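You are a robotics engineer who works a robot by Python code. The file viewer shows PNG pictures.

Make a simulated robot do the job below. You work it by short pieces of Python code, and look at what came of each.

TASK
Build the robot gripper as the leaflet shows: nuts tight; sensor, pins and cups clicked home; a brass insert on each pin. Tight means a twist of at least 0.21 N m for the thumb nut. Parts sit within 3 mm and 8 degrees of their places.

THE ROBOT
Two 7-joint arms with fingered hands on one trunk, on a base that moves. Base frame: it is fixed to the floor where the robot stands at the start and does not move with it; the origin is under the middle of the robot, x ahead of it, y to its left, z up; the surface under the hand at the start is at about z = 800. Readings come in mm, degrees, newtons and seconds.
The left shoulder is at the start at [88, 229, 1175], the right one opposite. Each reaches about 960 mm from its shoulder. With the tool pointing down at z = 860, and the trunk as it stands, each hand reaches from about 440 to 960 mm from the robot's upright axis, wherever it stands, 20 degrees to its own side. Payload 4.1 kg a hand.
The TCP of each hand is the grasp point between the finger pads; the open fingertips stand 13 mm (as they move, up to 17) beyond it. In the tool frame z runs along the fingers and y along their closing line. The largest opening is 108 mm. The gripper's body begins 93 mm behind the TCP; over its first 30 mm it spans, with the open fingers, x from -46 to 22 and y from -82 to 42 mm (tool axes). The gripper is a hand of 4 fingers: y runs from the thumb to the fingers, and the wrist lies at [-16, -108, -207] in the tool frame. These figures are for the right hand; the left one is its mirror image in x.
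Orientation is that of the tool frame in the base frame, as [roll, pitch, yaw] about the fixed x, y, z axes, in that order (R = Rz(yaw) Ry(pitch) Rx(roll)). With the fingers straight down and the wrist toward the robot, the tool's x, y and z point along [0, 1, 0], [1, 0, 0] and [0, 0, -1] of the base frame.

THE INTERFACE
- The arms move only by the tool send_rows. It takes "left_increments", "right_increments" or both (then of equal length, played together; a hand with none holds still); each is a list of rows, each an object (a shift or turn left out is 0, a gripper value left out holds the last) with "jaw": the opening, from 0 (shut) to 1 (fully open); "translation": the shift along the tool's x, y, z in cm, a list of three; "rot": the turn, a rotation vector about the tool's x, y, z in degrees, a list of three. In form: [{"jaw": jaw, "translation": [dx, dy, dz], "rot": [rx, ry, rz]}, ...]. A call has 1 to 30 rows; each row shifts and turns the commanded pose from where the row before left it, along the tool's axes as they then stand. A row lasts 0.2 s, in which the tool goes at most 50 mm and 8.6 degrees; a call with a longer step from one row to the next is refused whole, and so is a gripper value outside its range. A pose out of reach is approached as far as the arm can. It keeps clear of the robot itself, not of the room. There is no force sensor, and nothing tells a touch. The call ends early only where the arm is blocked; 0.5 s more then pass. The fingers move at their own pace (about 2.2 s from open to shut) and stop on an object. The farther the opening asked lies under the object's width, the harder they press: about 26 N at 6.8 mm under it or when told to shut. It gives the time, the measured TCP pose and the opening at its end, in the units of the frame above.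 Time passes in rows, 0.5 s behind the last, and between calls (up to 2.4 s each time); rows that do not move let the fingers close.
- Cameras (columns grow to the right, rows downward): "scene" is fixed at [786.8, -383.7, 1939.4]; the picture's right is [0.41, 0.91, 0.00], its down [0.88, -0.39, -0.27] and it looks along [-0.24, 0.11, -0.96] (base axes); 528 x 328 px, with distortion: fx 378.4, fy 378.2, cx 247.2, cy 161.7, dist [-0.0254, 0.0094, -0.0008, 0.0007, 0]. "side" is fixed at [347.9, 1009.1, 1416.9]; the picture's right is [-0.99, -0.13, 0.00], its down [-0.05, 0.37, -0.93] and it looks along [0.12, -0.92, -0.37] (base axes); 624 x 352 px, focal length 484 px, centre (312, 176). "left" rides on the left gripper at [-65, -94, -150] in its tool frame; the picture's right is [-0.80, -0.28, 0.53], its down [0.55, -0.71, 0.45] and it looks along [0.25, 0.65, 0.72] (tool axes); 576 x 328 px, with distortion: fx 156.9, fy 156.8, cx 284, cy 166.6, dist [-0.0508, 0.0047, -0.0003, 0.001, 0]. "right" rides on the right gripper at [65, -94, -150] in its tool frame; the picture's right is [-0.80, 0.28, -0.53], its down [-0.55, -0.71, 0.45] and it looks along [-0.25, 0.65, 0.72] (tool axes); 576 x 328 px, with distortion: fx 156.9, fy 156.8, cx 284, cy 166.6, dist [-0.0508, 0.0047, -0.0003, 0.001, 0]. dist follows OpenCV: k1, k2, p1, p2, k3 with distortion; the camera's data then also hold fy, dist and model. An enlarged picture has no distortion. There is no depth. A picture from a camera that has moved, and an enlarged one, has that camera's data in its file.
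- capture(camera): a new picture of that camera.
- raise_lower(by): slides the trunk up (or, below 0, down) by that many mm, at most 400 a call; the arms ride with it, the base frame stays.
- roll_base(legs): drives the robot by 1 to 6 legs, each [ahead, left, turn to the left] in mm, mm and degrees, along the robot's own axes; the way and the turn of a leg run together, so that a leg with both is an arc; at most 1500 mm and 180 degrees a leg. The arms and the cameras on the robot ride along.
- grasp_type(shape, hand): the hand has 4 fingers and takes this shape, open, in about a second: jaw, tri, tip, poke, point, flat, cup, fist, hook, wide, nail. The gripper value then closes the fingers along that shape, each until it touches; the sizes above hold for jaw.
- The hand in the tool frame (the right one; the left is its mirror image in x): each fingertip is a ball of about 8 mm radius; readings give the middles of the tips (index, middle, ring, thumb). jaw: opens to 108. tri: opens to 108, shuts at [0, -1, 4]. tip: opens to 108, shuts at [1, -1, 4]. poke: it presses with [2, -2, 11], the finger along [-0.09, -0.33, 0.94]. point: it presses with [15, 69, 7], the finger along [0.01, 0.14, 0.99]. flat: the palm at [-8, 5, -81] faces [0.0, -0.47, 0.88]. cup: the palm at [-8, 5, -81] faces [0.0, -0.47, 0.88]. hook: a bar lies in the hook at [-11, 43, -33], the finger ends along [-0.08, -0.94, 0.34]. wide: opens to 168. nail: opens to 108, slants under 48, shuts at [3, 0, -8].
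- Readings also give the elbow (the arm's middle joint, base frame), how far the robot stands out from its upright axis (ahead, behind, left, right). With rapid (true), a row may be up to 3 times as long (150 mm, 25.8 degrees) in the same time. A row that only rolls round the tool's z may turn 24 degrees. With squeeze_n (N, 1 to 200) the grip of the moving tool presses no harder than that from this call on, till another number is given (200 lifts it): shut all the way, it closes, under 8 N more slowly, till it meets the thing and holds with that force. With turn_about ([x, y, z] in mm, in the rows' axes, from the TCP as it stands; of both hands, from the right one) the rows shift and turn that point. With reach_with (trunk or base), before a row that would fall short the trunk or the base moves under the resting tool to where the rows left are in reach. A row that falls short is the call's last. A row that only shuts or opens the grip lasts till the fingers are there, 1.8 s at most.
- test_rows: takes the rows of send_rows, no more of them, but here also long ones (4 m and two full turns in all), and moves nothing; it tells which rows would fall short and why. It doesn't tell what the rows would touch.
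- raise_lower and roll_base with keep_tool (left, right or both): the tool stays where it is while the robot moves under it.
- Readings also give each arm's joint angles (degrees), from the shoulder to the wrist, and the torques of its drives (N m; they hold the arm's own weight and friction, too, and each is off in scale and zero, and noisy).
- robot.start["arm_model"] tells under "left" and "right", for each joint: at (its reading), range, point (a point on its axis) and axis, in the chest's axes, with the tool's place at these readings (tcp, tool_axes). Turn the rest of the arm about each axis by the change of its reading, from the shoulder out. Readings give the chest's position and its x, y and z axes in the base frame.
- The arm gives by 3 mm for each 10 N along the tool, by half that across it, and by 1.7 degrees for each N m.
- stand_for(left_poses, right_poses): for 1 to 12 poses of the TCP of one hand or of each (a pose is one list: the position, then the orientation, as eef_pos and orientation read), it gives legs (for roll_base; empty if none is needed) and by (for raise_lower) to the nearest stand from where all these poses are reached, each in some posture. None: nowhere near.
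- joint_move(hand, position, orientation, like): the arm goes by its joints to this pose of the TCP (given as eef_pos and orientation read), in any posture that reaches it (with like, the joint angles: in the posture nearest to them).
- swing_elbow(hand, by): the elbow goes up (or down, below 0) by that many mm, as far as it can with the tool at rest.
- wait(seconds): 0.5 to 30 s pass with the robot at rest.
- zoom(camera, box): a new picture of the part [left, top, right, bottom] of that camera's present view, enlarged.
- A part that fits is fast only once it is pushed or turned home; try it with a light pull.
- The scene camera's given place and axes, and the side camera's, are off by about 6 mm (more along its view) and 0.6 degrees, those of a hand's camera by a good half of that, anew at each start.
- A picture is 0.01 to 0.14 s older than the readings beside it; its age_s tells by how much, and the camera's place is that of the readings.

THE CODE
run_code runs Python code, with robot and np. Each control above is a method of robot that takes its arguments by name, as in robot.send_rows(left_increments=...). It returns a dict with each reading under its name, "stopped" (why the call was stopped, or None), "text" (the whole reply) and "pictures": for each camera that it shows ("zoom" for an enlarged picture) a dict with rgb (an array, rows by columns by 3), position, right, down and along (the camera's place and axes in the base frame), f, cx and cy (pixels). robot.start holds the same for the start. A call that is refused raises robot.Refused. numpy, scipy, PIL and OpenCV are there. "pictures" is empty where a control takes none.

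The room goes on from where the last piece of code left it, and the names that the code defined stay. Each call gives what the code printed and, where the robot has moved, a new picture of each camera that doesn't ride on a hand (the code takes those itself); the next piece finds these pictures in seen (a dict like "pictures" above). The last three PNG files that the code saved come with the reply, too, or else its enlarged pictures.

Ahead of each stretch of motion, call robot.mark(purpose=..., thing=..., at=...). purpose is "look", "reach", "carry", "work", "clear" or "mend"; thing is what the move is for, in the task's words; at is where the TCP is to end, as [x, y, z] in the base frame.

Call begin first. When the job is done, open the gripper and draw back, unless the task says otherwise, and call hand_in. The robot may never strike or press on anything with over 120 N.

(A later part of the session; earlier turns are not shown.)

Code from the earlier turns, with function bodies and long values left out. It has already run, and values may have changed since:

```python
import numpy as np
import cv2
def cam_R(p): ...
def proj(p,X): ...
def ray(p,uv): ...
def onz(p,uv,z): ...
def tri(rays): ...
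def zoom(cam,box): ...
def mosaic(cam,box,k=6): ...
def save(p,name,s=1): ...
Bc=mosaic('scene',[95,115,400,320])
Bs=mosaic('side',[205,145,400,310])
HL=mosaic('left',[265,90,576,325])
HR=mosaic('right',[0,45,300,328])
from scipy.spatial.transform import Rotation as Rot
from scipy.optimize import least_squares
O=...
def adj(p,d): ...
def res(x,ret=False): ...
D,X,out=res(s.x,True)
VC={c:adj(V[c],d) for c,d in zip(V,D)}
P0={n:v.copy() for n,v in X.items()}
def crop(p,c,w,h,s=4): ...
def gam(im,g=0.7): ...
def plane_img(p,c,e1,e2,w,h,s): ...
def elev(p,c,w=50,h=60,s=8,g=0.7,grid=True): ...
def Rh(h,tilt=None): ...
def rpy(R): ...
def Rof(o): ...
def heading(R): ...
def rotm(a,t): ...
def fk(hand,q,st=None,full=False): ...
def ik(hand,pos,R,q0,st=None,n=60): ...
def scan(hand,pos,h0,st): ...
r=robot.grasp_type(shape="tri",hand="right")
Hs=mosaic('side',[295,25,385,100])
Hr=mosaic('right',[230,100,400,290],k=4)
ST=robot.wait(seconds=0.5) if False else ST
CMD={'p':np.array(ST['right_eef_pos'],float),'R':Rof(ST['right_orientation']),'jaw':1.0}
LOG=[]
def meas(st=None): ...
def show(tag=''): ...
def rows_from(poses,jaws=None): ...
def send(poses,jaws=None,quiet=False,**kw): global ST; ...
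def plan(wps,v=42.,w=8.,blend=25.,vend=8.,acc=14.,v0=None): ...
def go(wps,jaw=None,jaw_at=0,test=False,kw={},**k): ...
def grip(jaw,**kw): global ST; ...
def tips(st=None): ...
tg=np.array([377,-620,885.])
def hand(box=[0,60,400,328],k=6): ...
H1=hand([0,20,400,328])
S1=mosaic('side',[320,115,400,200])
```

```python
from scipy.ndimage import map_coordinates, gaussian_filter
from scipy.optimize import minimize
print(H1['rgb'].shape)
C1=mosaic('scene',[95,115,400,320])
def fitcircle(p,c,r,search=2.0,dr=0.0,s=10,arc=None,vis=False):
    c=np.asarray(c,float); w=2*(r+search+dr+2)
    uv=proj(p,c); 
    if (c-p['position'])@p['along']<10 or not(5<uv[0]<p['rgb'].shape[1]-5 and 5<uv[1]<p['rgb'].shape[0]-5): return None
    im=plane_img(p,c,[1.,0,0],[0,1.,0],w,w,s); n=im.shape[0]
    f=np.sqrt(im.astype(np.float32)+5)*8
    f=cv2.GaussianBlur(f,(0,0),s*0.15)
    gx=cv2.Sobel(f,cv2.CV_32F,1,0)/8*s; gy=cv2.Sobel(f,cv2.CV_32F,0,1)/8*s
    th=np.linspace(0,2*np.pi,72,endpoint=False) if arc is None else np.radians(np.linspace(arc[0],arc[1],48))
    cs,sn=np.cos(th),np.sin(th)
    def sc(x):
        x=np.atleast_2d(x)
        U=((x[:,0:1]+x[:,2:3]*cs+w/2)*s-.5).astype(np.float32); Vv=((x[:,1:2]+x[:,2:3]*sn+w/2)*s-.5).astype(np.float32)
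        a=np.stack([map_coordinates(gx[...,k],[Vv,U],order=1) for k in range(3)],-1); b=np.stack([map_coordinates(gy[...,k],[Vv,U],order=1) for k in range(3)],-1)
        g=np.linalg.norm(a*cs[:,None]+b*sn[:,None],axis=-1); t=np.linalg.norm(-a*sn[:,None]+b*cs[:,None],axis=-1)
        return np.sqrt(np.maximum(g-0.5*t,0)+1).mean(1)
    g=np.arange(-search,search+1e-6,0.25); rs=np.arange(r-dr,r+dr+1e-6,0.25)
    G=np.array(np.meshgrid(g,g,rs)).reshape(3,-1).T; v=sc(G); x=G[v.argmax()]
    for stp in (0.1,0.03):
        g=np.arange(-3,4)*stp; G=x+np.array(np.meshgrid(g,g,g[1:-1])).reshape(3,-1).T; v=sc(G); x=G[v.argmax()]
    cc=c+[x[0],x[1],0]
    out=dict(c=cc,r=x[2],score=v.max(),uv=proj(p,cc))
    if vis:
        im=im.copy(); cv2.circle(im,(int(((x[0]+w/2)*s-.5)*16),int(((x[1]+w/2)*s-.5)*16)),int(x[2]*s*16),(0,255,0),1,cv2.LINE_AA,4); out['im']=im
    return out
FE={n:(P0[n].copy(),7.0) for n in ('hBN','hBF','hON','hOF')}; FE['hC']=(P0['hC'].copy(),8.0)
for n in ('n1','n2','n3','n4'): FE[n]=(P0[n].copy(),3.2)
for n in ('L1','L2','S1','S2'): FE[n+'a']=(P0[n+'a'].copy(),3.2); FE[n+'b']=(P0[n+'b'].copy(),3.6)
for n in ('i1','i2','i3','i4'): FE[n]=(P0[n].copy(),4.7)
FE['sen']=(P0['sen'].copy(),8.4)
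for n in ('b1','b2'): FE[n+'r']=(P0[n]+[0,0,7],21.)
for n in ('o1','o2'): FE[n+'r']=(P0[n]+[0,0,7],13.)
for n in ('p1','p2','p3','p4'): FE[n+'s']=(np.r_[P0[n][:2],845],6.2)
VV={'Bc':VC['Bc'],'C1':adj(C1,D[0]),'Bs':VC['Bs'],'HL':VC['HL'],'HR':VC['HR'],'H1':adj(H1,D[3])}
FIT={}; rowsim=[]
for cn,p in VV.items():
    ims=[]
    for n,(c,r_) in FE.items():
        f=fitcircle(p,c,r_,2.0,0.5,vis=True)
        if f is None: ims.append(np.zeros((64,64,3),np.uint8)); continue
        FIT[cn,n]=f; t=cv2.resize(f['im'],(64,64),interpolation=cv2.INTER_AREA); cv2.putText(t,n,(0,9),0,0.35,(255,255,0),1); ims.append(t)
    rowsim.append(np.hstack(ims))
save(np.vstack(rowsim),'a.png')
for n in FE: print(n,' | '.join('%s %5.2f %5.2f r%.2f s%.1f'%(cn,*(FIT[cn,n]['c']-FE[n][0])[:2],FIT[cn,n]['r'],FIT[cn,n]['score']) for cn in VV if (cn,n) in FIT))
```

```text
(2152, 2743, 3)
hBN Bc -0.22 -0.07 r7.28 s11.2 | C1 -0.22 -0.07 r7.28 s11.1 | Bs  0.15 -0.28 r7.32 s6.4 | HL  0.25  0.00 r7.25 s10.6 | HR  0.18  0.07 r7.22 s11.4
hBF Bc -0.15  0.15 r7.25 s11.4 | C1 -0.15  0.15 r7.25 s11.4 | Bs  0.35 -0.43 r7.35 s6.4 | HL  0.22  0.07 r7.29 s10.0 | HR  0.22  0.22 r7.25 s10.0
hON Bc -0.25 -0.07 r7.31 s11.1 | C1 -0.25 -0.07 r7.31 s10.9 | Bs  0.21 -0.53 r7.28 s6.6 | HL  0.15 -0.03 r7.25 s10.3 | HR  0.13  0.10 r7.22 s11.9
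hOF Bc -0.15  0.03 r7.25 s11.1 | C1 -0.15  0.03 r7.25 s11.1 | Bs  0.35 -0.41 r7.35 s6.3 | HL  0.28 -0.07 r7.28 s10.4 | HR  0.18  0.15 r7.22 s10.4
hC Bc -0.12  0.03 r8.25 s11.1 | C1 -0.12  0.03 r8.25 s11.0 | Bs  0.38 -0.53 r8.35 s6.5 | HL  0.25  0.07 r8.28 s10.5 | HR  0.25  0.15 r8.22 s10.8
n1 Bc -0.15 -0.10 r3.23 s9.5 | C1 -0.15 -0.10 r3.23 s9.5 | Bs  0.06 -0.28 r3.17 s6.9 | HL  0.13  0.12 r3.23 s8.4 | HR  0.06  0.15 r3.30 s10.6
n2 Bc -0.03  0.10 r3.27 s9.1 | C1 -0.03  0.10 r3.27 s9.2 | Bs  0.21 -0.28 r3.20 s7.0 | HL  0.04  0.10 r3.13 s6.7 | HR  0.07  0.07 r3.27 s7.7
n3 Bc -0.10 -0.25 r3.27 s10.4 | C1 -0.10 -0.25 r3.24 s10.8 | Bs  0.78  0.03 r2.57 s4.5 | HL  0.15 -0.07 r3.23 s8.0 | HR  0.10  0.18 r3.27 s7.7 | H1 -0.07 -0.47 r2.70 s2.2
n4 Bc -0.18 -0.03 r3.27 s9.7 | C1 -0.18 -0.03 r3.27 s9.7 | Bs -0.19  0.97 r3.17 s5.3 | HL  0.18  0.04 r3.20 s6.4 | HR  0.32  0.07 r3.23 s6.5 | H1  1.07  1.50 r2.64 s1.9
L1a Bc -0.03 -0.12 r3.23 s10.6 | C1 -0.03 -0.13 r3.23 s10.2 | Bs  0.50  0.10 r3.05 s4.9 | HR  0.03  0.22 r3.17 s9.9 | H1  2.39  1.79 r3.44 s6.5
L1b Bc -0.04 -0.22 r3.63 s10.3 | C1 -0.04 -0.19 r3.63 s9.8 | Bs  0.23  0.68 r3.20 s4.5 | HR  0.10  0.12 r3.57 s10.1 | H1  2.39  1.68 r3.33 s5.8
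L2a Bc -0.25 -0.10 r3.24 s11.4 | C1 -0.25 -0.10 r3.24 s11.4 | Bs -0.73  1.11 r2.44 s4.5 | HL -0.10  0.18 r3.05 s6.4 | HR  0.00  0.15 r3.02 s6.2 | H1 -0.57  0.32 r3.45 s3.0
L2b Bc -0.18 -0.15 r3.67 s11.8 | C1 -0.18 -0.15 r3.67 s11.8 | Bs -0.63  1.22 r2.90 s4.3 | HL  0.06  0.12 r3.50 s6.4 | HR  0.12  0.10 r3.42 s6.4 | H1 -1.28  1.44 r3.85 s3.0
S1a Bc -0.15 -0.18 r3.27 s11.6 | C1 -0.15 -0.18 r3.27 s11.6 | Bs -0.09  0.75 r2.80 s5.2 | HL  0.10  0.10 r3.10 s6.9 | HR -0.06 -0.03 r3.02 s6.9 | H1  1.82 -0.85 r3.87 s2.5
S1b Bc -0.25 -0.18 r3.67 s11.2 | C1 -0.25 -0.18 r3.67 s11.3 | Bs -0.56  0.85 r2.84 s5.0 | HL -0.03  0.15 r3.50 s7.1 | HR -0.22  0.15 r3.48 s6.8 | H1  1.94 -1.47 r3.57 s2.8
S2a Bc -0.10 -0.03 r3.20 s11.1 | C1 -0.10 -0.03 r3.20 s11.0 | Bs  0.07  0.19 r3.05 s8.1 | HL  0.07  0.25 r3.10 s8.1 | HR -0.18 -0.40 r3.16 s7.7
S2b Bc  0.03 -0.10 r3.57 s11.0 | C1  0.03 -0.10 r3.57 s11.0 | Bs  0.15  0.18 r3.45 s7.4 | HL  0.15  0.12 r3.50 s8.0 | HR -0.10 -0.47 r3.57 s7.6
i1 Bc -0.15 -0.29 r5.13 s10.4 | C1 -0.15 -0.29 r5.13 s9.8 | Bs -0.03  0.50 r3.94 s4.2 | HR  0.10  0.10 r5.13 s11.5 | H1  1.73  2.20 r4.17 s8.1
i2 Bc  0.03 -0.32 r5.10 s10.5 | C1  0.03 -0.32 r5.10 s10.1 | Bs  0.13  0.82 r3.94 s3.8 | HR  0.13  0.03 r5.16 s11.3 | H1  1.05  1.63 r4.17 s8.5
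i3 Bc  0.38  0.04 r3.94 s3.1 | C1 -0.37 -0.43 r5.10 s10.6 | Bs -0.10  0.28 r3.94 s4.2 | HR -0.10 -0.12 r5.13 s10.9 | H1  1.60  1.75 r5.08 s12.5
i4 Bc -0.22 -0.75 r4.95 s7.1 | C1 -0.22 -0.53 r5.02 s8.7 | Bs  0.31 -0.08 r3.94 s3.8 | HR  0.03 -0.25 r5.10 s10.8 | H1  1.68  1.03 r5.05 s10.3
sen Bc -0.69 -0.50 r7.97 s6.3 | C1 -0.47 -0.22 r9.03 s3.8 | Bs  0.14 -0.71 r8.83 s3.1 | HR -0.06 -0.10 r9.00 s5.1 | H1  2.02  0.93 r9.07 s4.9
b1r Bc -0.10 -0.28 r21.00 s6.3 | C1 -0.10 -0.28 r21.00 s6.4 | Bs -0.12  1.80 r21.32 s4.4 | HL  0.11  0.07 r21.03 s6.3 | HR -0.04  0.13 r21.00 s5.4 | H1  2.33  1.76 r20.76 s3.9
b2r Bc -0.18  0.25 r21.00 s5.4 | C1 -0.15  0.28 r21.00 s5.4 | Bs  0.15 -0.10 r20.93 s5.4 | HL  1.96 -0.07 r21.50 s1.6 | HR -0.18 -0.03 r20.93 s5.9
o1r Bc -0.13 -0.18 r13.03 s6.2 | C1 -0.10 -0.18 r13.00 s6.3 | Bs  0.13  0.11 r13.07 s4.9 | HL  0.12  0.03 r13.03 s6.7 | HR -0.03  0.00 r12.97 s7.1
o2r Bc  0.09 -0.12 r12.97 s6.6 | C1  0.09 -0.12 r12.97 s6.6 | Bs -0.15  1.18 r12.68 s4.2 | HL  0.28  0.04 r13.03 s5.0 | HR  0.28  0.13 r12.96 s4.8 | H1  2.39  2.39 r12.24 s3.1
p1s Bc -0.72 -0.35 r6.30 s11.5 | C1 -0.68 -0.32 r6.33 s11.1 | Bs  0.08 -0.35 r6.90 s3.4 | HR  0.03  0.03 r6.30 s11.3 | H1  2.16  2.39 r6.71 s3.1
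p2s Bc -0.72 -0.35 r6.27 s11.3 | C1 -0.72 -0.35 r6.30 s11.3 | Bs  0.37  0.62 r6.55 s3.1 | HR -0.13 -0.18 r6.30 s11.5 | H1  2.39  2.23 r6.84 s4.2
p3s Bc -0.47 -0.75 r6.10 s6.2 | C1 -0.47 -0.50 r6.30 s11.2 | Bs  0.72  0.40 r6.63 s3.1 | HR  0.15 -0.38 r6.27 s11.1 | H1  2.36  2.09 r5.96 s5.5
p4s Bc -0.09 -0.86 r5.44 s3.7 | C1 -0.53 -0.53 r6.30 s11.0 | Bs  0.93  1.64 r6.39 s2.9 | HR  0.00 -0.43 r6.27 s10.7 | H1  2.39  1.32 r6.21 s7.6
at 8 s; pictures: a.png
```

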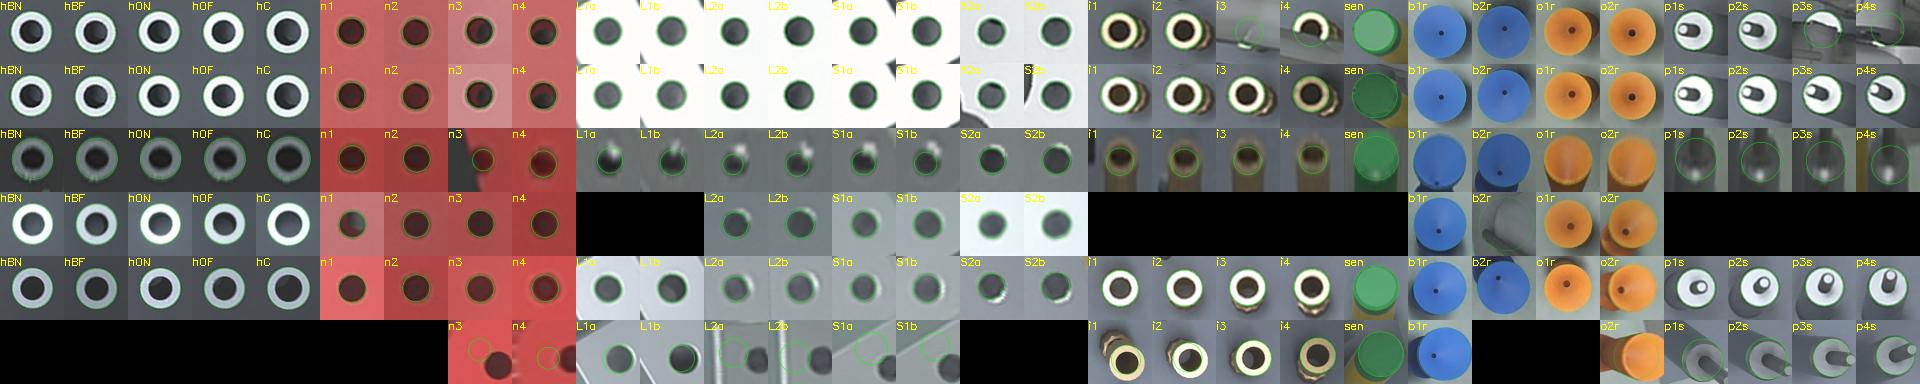

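```python
from scipy.sparse import lil_matrix
VIEWS={'Bc':(Bc,'scene'),'C1':(C1,'scene'),'Bs':(Bs,'side'),'S1':(S1,'side'),'HL':(HL,'left'),'HR':(HR,'right'),'H1':(H1,'right')}
MOUNT={'scene':D[0].copy(),'side':D[1].copy(),'left':D[2].copy(),'right':D[3].copy()}
PERT={}
PT={n:FE[n][0].copy() for n in FE}; RAD={n:FE[n][1] for n in FE}
for n in RAD:
    if n[0]=='h': RAD[n]=8.25 if n=='hC' else 7.25
    if n[0]=='i': RAD[n]=5.1
    if n[0]=='p': RAD[n]=6.3
RAD['sen']=8.2
for n in P0:
    if n not in PT: PT[n]=P0[n].copy()
OBS={}   # (view,point)->(uv,sigma)
FIX=[]   # (view, xyz, uv, sigma)
for cn in O:
    for n,uv in O[cn].items():
        if n in PT and n[0] in 'sdct' : OBS[cn,n]=(np.array(uv,float),1.2)
for (cn,n),f in FIT.items():
    if cn=='H1' or n=='sen': continue
    if cn=='Bc' and n in('i3','i4','p3s','p4s'): continue
    if cn=='HL' and n=='b2r': continue
    if cn=='Bs' and (n[0] in 'ipLS' and n[:2]!='S2' or n=='n3'): continue
    OBS[cn,n]=(f['uv'],0.3)
for n,uv in dict(n3=(954.5,319.5),n4=(1320,324.5),L1a=(1218,664),L1b=(1182,627),L2a=(1268,359),L2b=(1234.5,339),S1a=(971,148),S1b=(930,145.5),i1=(546,739.5),i2=(832,873.5),i3=(1041,917),i4=(1225,1014),tA=(258,754),tB=(1388,911),sen=(1326,890)).items():
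    OBS['H1',n]=(np.array(uv)/0.7,2.0)
GROUPS=[['hC','hBN','hON','hBF','hOF'],['cBN','cBF','cON','cOF','hC'],['n1','n2','n3','n4'],['L1a','L1b','L2a','L2b','S1a','S1b','S2a','S2b'],['i1','i2','i3','i4'],['p1s','p2s','p3s','p4s'],['sBN','sBF','sON','sOF'],['b1r','b2r','o1r','o2r']]
def view(cn):
    p,g=VIEWS[cn]; return adj(p,MOUNT[g]+PERT.get(cn,0))
def cal(p,g): return adj(p,MOUNT[g])
SIG={'scene':np.array([4,4,8,.4,.4,.4]),'side':np.array([4,4,8,.4,.4,.4]),'left':np.array([2.5,2.5,4,.25,.25,.25]),'right':np.array([2.5,2.5,4,.25,.25,.25])}
PS=np.array([.25,.25,.25,.06,.06,.06])
def ba(verbose=True):
    cnt={}
    for (cn,n) in OBS: cnt.setdefault(n,set()).add(cn if VIEWS[cn][1]=='right' else VIEWS[cn][1])
    ns=[n for n in PT if len(cnt.get(n,()))>1]; gs=list(MOUNT); hv=[cn for cn in VIEWS if VIEWS[cn][1]=='right']
    ix={n:i for i,n in enumerate(ns)}
    per={cn:[n for n in ns if (cn,n) in OBS] for cn in VIEWS}
    uvs={cn:np.array([OBS[cn,n][0] for n in per[cn]]).reshape(-1,2) for cn in VIEWS}; sg={cn:np.array([OBS[cn,n][1] for n in per[cn]]) for cn in VIEWS}
    lite={cn:{k_:v for k_,v in VIEWS[cn][0].items() if k_!='rgb'} for cn in VIEWS}
    def un(x): return dict(zip(gs,x[:24].reshape(4,6))),dict(zip(hv,x[24:24+6*len(hv)].reshape(-1,6))),x[24+6*len(hv):].reshape(-1,3)
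    def rs(x,ret=False):
        M,Pp,X=un(x); r=[]; out={}
        for cn in VIEWS:
            q=adj(lite[cn],M[VIEWS[cn][1]]+Pp.get(cn,0))
            if per[cn]:
                e=proj(q,X[[ix[n] for n in per[cn]]])-uvs[cn]; r.append((e/sg[cn][:,None]).ravel()); out[cn]=e
            for f in FIX:
                if f[0]==cn: r.append((proj(q,f[1])-f[2])/f[3]); out[cn,tuple(np.round(f[1]))]=r[-1]*f[3]
        for g in gs: r.append(M[g]/SIG[g])
        for cn in hv: r.append(Pp[cn]/PS)
        for g in GROUPS:
            z=X[[ix[n] for n in g if n in ix],2]
            if len(z): r.append((z-z.mean())/0.05)
        return out if ret else np.concatenate(r)
    x0=np.concatenate([MOUNT[g] for g in gs]+[PERT.get(cn,np.zeros(6)) for cn in hv]+[PT[n] for n in ns])
    s=least_squares(rs,x0,loss='soft_l1',f_scale=2.,x_scale='jac',max_nfev=30)
    M,Pp,X=un(s.x); MOUNT.update(M); PERT.update(Pp); PT.update(zip(ns,X))
    cov=np.linalg.inv(s.jac.T@s.jac); sd=np.sqrt(np.diag(cov))
    if verbose:
        for i,g in enumerate(gs): print(g,M[g],'sd',sd[6*i:6*i+6])
        for cn in hv: print(cn,Pp[cn])
        out=rs(s.x,True)
        for cn,e in out.items():
            if isinstance(cn,str): print(cn,'n',len(e),'med %.2f'%np.median(np.linalg.norm(e,axis=1)),'worst',[(n,round(float(v),1)) for n,v in zip(per[cn],np.linalg.norm(e,axis=1)) if v>3.5*OBS[cn,n][1]])
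            else: print(cn,e)
def autofit(cn,ns,search=1.0,minscore=4.0,sig=0.4,vis=True):
    p=view(cn); ims=[]
    for n in ns:
        f=fitcircle(p,PT[n],RAD[n],search,0.25,vis=True)
        if f is None: continue
        ok=f['score']>minscore
        if ok: OBS[cn,n]=(f['uv'],sig)
        t=cv2.resize(f['im'],(96,96),interpolation=cv2.INTER_AREA); cv2.putText(t,n+('' if ok else ' X'),(0,10),0,0.4,(255,255,0),1); ims.append(t)
    return np.hstack(ims)
ba()
im=autofit('H1',['n3','n4','L1a','L1b','i1','i2','i3','i4','p1s','p2s','p3s','p4s','b1r','o2r'],1.5)
ba()
p=view('H1'); T=tips()
def ball_overlay(p,T,w=40,s=8,r=8):
    ims=[]
    for t in T:
        d=t-p['position']; d/=np.linalg.norm(d); e1=np.cross(d,[0,0,1.]); e1/=np.linalg.norm(e1); e2=np.cross(d,e1)
        im=gam(plane_img(p,t,e1,e2,w,w,s)).copy(); cv2.circle(im,(int(w*s/2),int(w*s/2)),int(r*s),(0,255,0),1,cv2.LINE_AA); ims.append(im)
    return np.hstack(ims)
save(im,'b.png')
save(np.vstack([ball_overlay(view('H1'),T[[0,1,3]]),ball_overlay(view('S1'),T[[0,1,3]])]),'a.png')
print({n:PT[n] for n in ('sen','hC','p1s','p4s','i1')})
```

```text
scene [-0.49 -4.53  1.47 -0.94  0.25  0.2 ] sd [1.87 1.92 2.38 0.06 0.05 0.1 ]
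side [ 0.61 -1.72  6.9  -0.4  -0.1  -0.07] sd [2.6  2.07 2.94 0.02 0.1  0.05]
left [ 2.76 -1.46 -0.66  0.33 -0.23  0.1 ] sd [1.72 1.4  1.91 0.06 0.06 0.08]
right [-0.35 -2.74  4.01  0.08  0.19 -0.12] sd [1.42 1.56 1.99 0.08 0.07 0.09]
HR [ 0.01 -0.13  0.   -0.05  0.01 -0.04]
H1 [-0.01  0.11  0.01  0.06  0.    0.03]
Bc n 40 med 0.14 worst []
C1 n 29 med 0.09 worst []
Bs n 24 med 0.22 worst []
HL n 30 med 0.16 worst []
HR n 44 med 0.12 worst []
H1 n 15 med 0.67 worst []
scene [-0.72 -4.33  1.24 -0.95  0.27  0.21] sd [1.82 1.8  2.25 0.06 0.05 0.1 ]
side [ 1.27 -1.79  6.95 -0.4  -0.09 -0.07] sd [2.53 2.01 2.59 0.02 0.1  0.05]
left [ 3.15 -1.48 -0.97  0.34 -0.23  0.11] sd [1.68 1.36 1.83 0.06 0.06 0.08]
right [-0.04 -2.25  3.89  0.07  0.18 -0.11] sd [1.39 1.48 1.92 0.07 0.07 0.09]
HR [ 0.04 -0.15  0.02 -0.05  0.03 -0.04]
H1 [-0.04  0.13 -0.01  0.05 -0.02  0.04]
Bc n 40 med 0.15 worst []
C1 n 29 med 0.11 worst []
Bs n 24 med 0.22 worst []
HL n 30 med 0.16 worst []
HR n 44 med 0.14 worst []
H1 n 21 med 0.20 worst []
{'sen': array([ 378.33, -618.06,  851.2 ]), 'hC': array([ 519.77, -218.2 ,  872.57]), 'p1s': array([ 427.46, -435.49,  849.47]), 'p4s': array([ 392.58, -565.21,  849.47]), 'i1': array([ 372.81, -436.32,  830.56])}
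at 8 s; pictures: b.png, a.png
```

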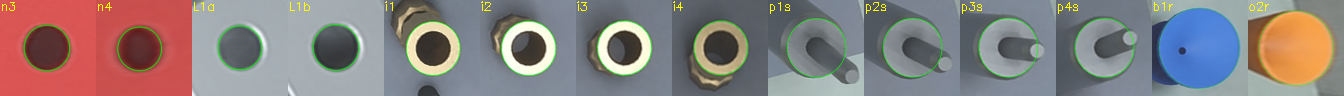

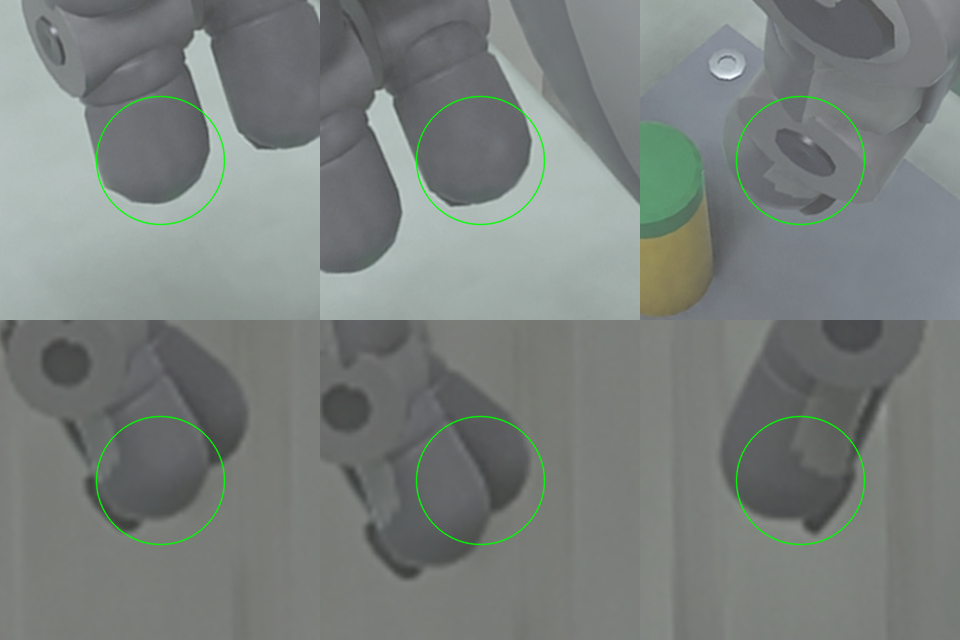

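```python
def addball(cn,t,off,sig_mm=0.5):
    p=view(cn); d=t-p['position']; L=np.linalg.norm(d); d/=L; e1=np.cross(d,[0,0,1.]); e1/=np.linalg.norm(e1); e2=np.cross(d,e1)
    FIX.append((cn,t.copy(),proj(p,t+e1*off[0]+e2*off[1]),sig_mm*p['f']/L))
addball('S1',T[0],(-1.0,-2.0)); addball('S1',T[1],(-0.9,-3.0),0.8); addball('S1',T[3],(-2.1,-2.7))
addball('H1',T[0],(-0.9,-1.6)); addball('H1',T[1],(-0.75,-1.5))
ba()
save(np.vstack([ball_overlay(view('H1'),T[[0,1,3]]),ball_overlay(view('S1'),T[[0,1,3]])]),'a.png')
for n in sorted(PT): print(n,PT[n],end='; ')
# sensor outline
def cyl_overlay(im,p,c,r,z0,z1,to,col=(0,255,0),ax=None):
    th=np.linspace(0,2*np.pi,60)
    for z in (z0,z1):
        X=np.c_[c[0]+r*np.cos(th),c[1]+r*np.sin(th),np.full(60,z)]
        cv2.polylines(im,[np.round(to(X)*16).astype(np.int32)],False,col,1,cv2.LINE_AA,4)
def look(p,c,w=60,h=60,s=8,g=0.75):
    """virtual camera aimed at c, upright; returns image and a projector"""
    c=np.asarray(c,float); d=c-p['position']; L=np.linalg.norm(d); d/=L; e1=np.cross(d,[0,0,1.]); e1/=np.linalg.norm(e1); e2=np.cross(d,e1)
    im=gam(plane_img(p,c,e1,e2,w,h,s),g).copy()
    q=dict(position=np.array(p['position']),right=e1,down=e2,along=d,f=L*s,cx=w*s/2-.5,cy=h*s/2-.5,rgb=im)
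    return q
def draw_circ(q,c,r,col=(0,255,0),ax=(0,0,1.)):
    ax=np.asarray(ax,float); e1=np.cross([0,1.,0],ax); e1/=np.linalg.norm(e1); e2=np.cross(ax,e1)
    th=np.linspace(0,2*np.pi,72)[:,None]; X=np.asarray(c)+r*(np.cos(th)*e1+np.sin(th)*e2)
    uv=np.round(proj(q,X)*16).astype(np.int32)
    for i in range(0,71,2): cv2.line(q['rgb'],tuple(map(int,uv[i])),tuple(map(int,uv[i+1])),col,1,cv2.LINE_AA,4)
ims=[]
for cn in ('H1','S1','HR','C1'):
    q=look(view(cn),PT['sen']-[0,0,16],40,50,10)
    for dz in (0,-33): draw_circ(q,PT['sen']+[0,0,dz],9 if dz else 8.2,(255,0,0))
    ims.append(q['rgb'])
save(np.hstack(ims),'b.png')
```

```text
scene [-1.5  -4.04  2.88 -0.96  0.25  0.16] sd [0.98 1.26 1.55 0.06 0.04 0.08]
side [ 0.91  0.22  6.9  -0.39 -0.13 -0.09] sd [2.41 0.6  2.48 0.02 0.08 0.04]
left [ 4.54 -0.28  0.08  0.31 -0.25  0.07] sd [0.97 0.67 0.58 0.06 0.05 0.06]
right [-1.15 -0.51  4.95  0.1   0.15 -0.14] sd [0.39 0.47 0.67 0.07 0.06 0.08]
HR [-0.01 -0.21 -0.02 -0.05  0.04 -0.05]
H1 [-0.    0.21  0.04  0.06 -0.03  0.04]
Bc n 40 med 0.15 worst []
C1 n 29 med 0.11 worst []
Bs n 24 med 0.21 worst []
('S1', (np.float64(405.0), np.float64(-618.0), np.float64(883.0))) [-0.05 -0.3 ]
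('S1', (np.float64(401.0), np.float64(-636.0), np.float64(883.0))) [-0.31  1.39]
('S1', (np.float64(350.0), np.float64(-614.0), np.float64(883.0))) [1.76 0.95]
HL n 30 med 0.16 worst []
HR n 44 med 0.14 worst []
H1 n 21 med 0.22 worst []
('H1', (np.float64(405.0), np.float64(-618.0), np.float64(883.0))) [ 1.  -0.8]
('H1', (np.float64(401.0), np.float64(-636.0), np.float64(883.0))) [ 0.77 -1.75]
L1a [ 472.33 -575.18  810.16]; L1b [ 483.05 -557.18  810.16]; L1t [ 523.92 -489.01  853.26]; L2a [ 693.04 -555.76  810.17]; L2b [ 693.94 -534.85  810.17]; L2t [ 699.17 -456.29  852.23]; S1a [ 715.77 -388.76  810.16]; S1b [ 697.94 -377.95  810.16]; S1t [ 657.16 -352.43  851.74]; S2a [564.25 162.32 810.16]; S2b [563.73 141.44 810.15]; S2t [563.19  94.73 852.45]; b1 [ 579.66 -578.79  819.99]; b1r [ 578.72 -577.19  828.2 ]; b2 [646.34 104.05 819.89]; b2r [644.69 101.13 828.23]; cBF [615.18 -98.49 870.17]; cBN [496.57 -66.37 870.16]; cOF [ 541.59 -370.47  870.17]; cON [ 423.11 -338.7   870.16]; dBF [ 574.27 -167.31  877.62]; dBN [ 497.29 -146.65  878.02]; dOF [ 541.03 -290.43  877.48]; dON [ 464.05 -269.77  877.33]; hBF [ 561.49 -194.09  870.22]; hBN [ 494.84 -176.16  870.22]; hC [ 519.18 -218.41  870.2 ]; hOF [ 543.5  -260.72  870.22]; hON [ 476.91 -242.77  870.22]; i1 [ 371.95 -436.54  828.21]; i2 [ 357.02 -496.19  828.2 ]; i3 [ 356.95 -544.09  828.2 ]; i4 [ 341.01 -600.8   828.2 ]; n1 [ 438.9  -110.6   816.42]; n2 [637.76   7.51 816.41]; n3 [ 582.24 -434.23  816.41]; n4 [ 752.24 -578.65  816.42]; o1 [ 400.89 -270.02  820.08]; o1r [ 401.1  -270.79  828.23]; o2 [ 770.23 -494.78  819.91]; o2r [ 768.01 -493.66  828.23]; p1 [ 426.67 -436.11  856.52]; p1s [ 426.64 -435.76  847.13]; p2 [ 414.94 -479.67  856.62]; p2s [ 414.95 -479.03  847.13]; p3 [ 402.9  -523.15  856.7 ]; p3s [ 403.28 -522.3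   847.13]; p4 [ 391.22 -566.77  856.06]; p4s [ 391.64 -565.53  847.13]; sBF [ 579.74 -147.07  893.49]; sBN [ 502.78 -126.33  893.49]; sOF [ 535.47 -310.58  893.49]; sON [ 458.7  -289.89  893.48]; sen [ 377.34 -618.42  848.82]; tA [ 359.16 -399.07  817.03]; tB [ 387.52 -659.96  817.32];
at 8 s; pictures: a.png, b.png
```

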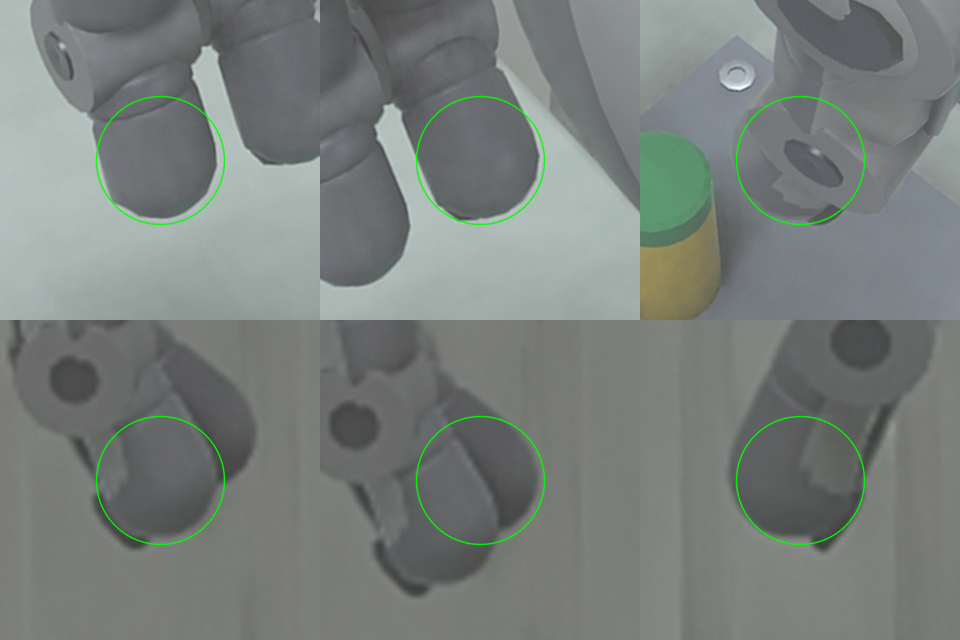

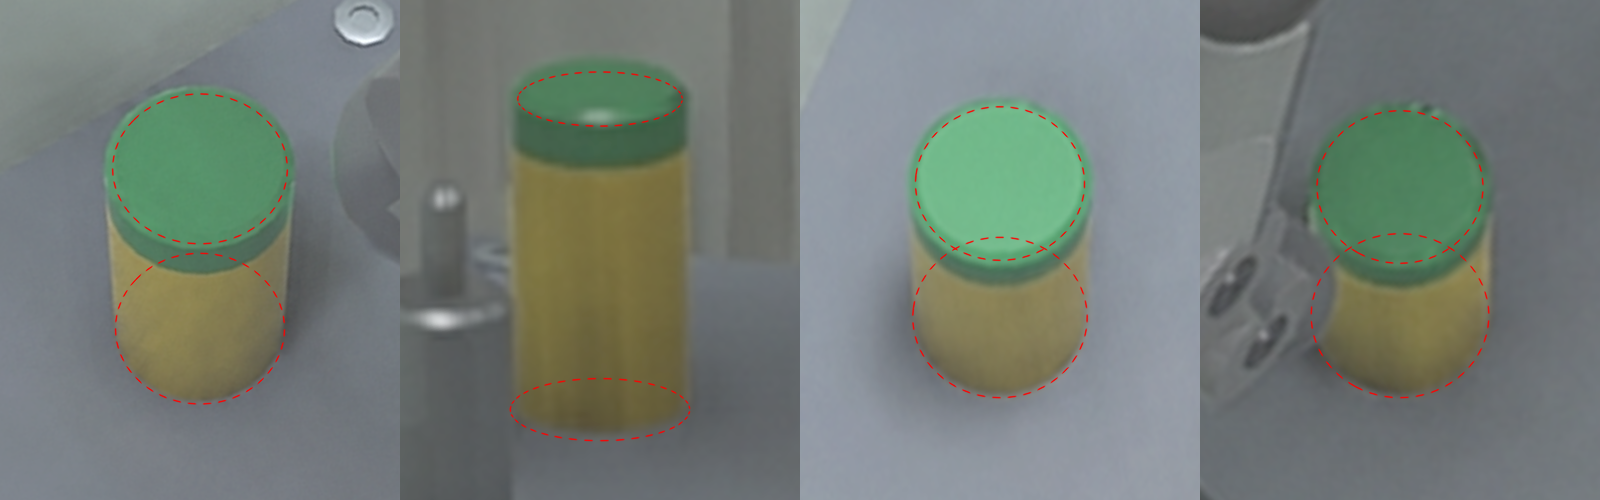

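```python
def err(): return meas()[0]-CMD['p']
def rerr(): return meas()[1]@CMD['R'].T
def tcp_for(obj,off,R): return np.asarray(obj,float)-R@np.asarray(off,float)
R=Rh(-15); tg=tcp_for([377.3,-618.4,838],[-0.7,1.5,4],R)
go([(tg-err(),rerr().T@R)],v=20,vend=6,acc=8)
grip(0)
H2=hand([200,130,340,270]); S2=mosaic('side',[320,125,400,180])
def two(H,S,c,w=70,h=70,s=8):
    return [look(cal(H,'right'),c,w,h,s),look(cal(S,'side'),c,w,h,s)]
qs=two(H2,S2,PT['sen']-[0,0,14])
for q in qs:
    draw_circ(q,[377.3,-618.4,816.3],9,(255,0,0)); draw_circ(q,[377.3,-618.4,849.3],8.4,(255,0,0))
save(np.hstack([q['rgb'] for q in qs]),'a.png')
```

```text
t 9.2 pos [ 375.  -617.1  843.8] h -15.3 err [-1.23  1.04  3.2 ] rerr [-0.08 -0.29 -0.1 ] w 39.1 stopped None
grip t 11.1 pos [ 375.2 -617.2  843.8] h -15.3 err [-1.03  0.94  3.2 ] rerr [-0.08 -0.29 -0.1 ] w 10.4 stopped None
  tips [[9.2, 9.2, 3.8], [-8.9, 10.3, 3.4], [-27.0, -6.5, -62.2], [0.2, -15.3, 3.3]]
at 11 s; pictures: scene, side, a.png
```

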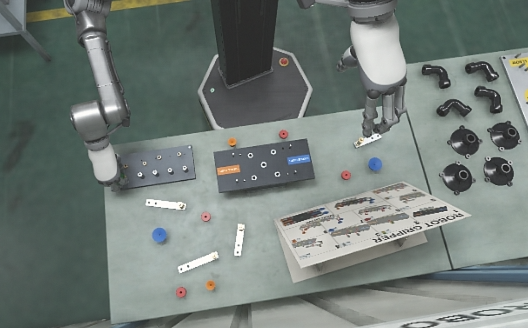

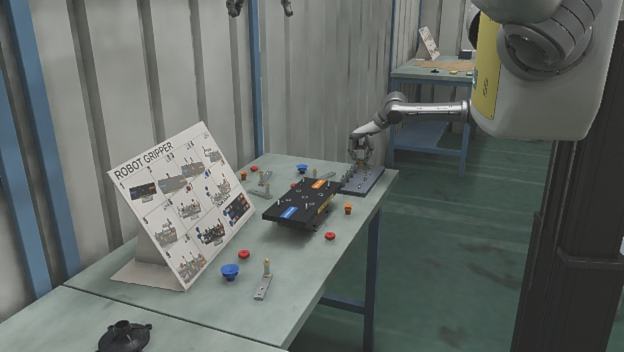

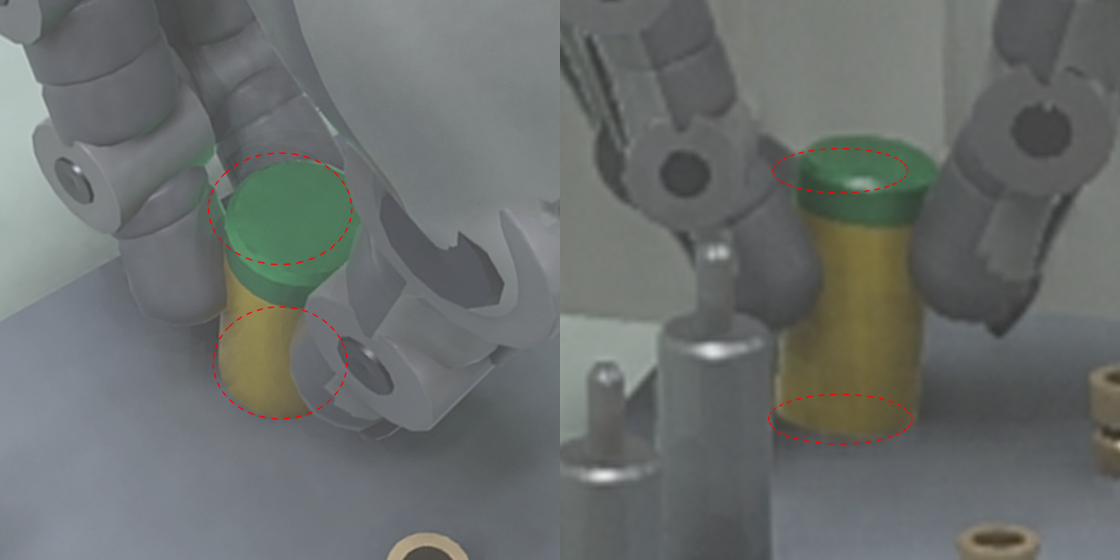

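```python
robot.mark(purpose="carry",thing="sensor",at=[521,-219,898])
p0=CMD['p'].copy(); Y=Rh(-15)[:,1]
ps=[(p0+Y*1.5+[0,0,3],CMD['R']),(p0+Y*2+[0,0,9],CMD['R'])]
send(ps,quiet=True) if False else None
hov=np.array([520,-218.6,920.])
ps=plan([(p0+Y*1.5+[0,0,4],None),(p0+Y*2+[0,0,75],None),([450,-420,955],None),(hov+[0,0,35],None),(hov,None)],blend=[2,35,40,25],v0=4,acc=10)
send(ps)
print(ST['right_fingertips'],ST['right_joint angles'])
H3=hand([100,40,350,328]); S3=mosaic('side',[270,130,370,225]); 
c=meas()[0]-[0,0,25]
qs=two(H3,S3,c,90,90,8)
for q in qs: draw_circ(q,PT['hC'],8.25,(255,0,0))
save(np.hstack([q['rgb'] for q in qs]),'a.png'); save(H3,'b.png',0.5)
```

```text
t 15.0 pos [ 521.2 -216.8  921.5] h -15.3 err [1.2 1.8 1.5] rerr [-0.05 -0.19 -0.1 ] w 0.1 stopped None
[[14.2, 3.5, 4.2], [-10.1, -7.3, -3.3], [-27.3, -4.2, -70.6], [2.3, 2.9, -0.8]] [6.9, 20.4, -30.9, 122.3, -7.8, -93.2, 50.5]
at 15 s; pictures: scene, side, a.png, b.png
```

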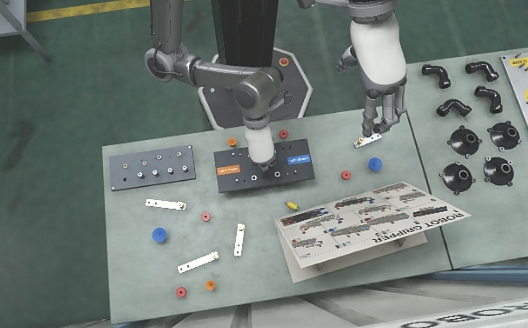

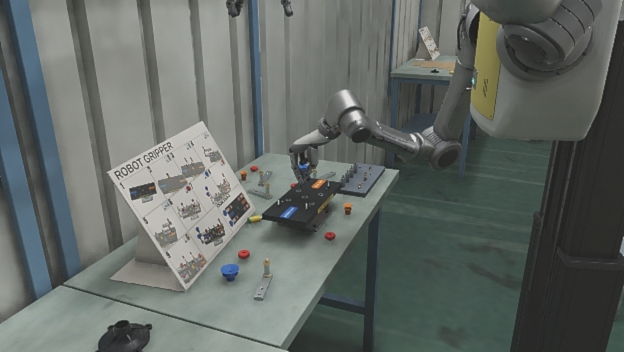

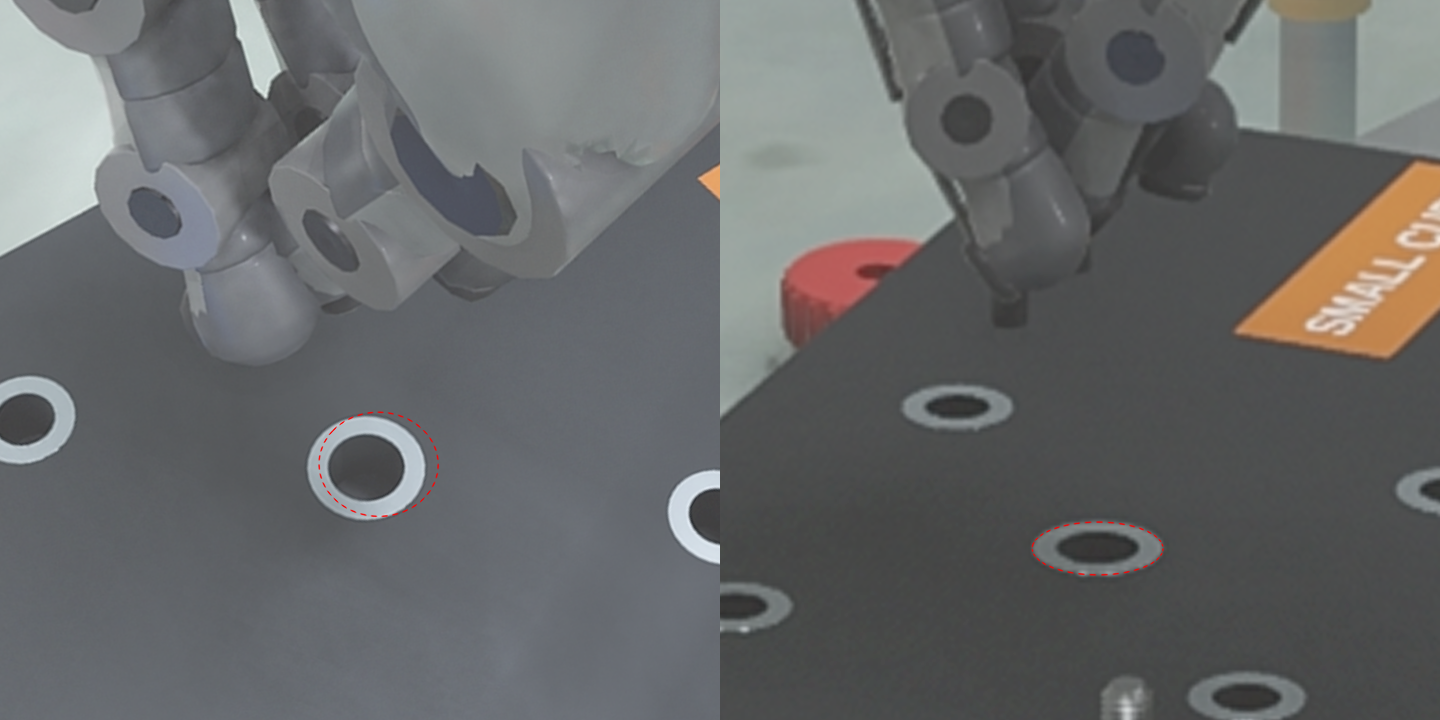

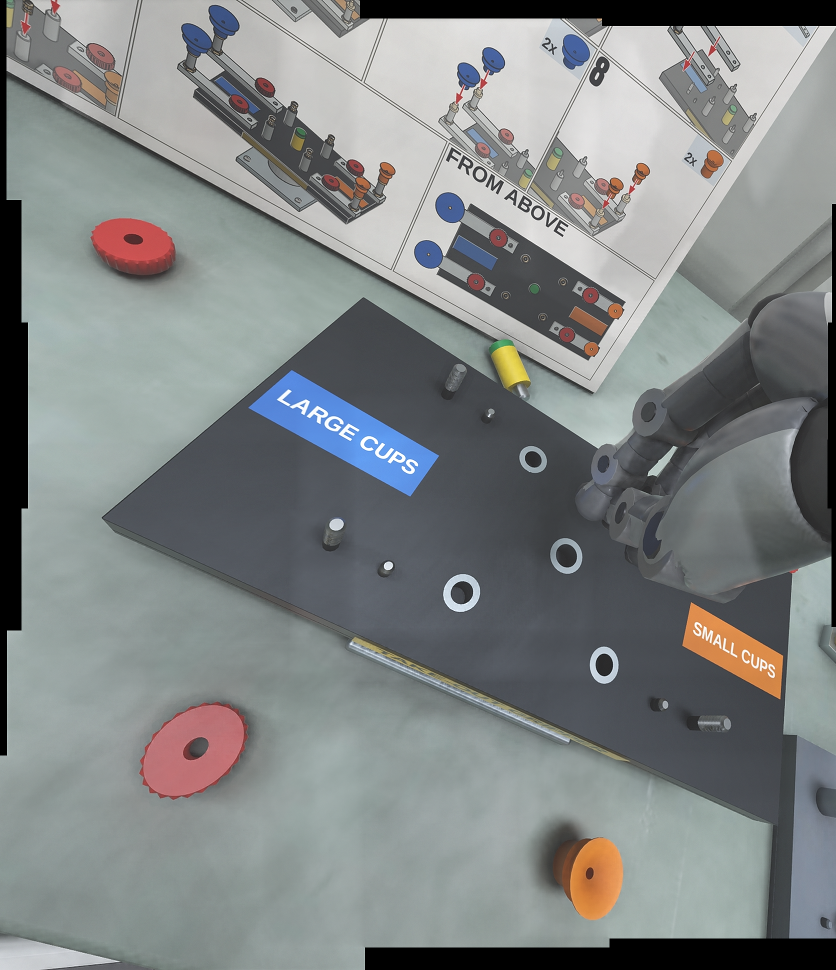

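```python
C2=mosaic('scene',[95,115,400,320]); S4=mosaic('side',[100,115,400,310])
save(C2,'a.png'); save(gam(S4['rgb'],0.8),'b.png')
print(ST['text'])
```

```text
t: 15.0
left_eef_pos: [597.7, -107.4, 1365.7]
left_orientation: [-180.0, -0.2, 90.2]
left_width: 107.5
left_shape: jaw
left_fingertips: [[-8.9, 60.9, 4.9], [10.2, 60.7, 4.2], [27.7, 61.8, 0.1], [7.2, -60.9, 1.9]]
left_joint angles: [123.5, 32.2, -87.1, 79.9, -89.1, 78.5, -105.2]
left_joint torques: [27.41, 6.86, 10.1, -5.46, 0.11, -0.34, -0.03]
left_elbow: [404.6, 233.0, 1596.1]
right_eef_pos: [521.2, -216.8, 921.5]
right_orientation: [-180.0, -0.1, 74.7]
right_width: 0.1
right_shape: tri
right_fingertips: [[14.2, 3.5, 4.2], [-10.1, -7.3, -3.3], [-27.3, -4.2, -70.6], [2.3, 2.9, -0.8]]
right_joint angles: [6.9, 20.4, -30.9, 122.3, -7.8, -93.2, 50.5]
right_joint torques: [9.41, 2.32, 2.67, 6.12, -1.36, 0.65, 0.1]
right_elbow: [144.2, -358.4, 983.6]
right joints allow a turn about the tool's z of: [60.0, -280.0]
trunk travel left (down, up): [-850.0, 90.0]
robot x, y, heading: [-0.1, 2.1, 0.1]
stands out: [680.0, 289.0, 312.0, 433.0]
chest position: [3.9, -1.2, 1342.5]
chest axes: [[1.0, 0.0001, -0.0036], [-0.0001, 1.0, 0.0009], [0.0036, -0.0009, 1.0]]
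at 15 s; pictures: a.png, b.png
```

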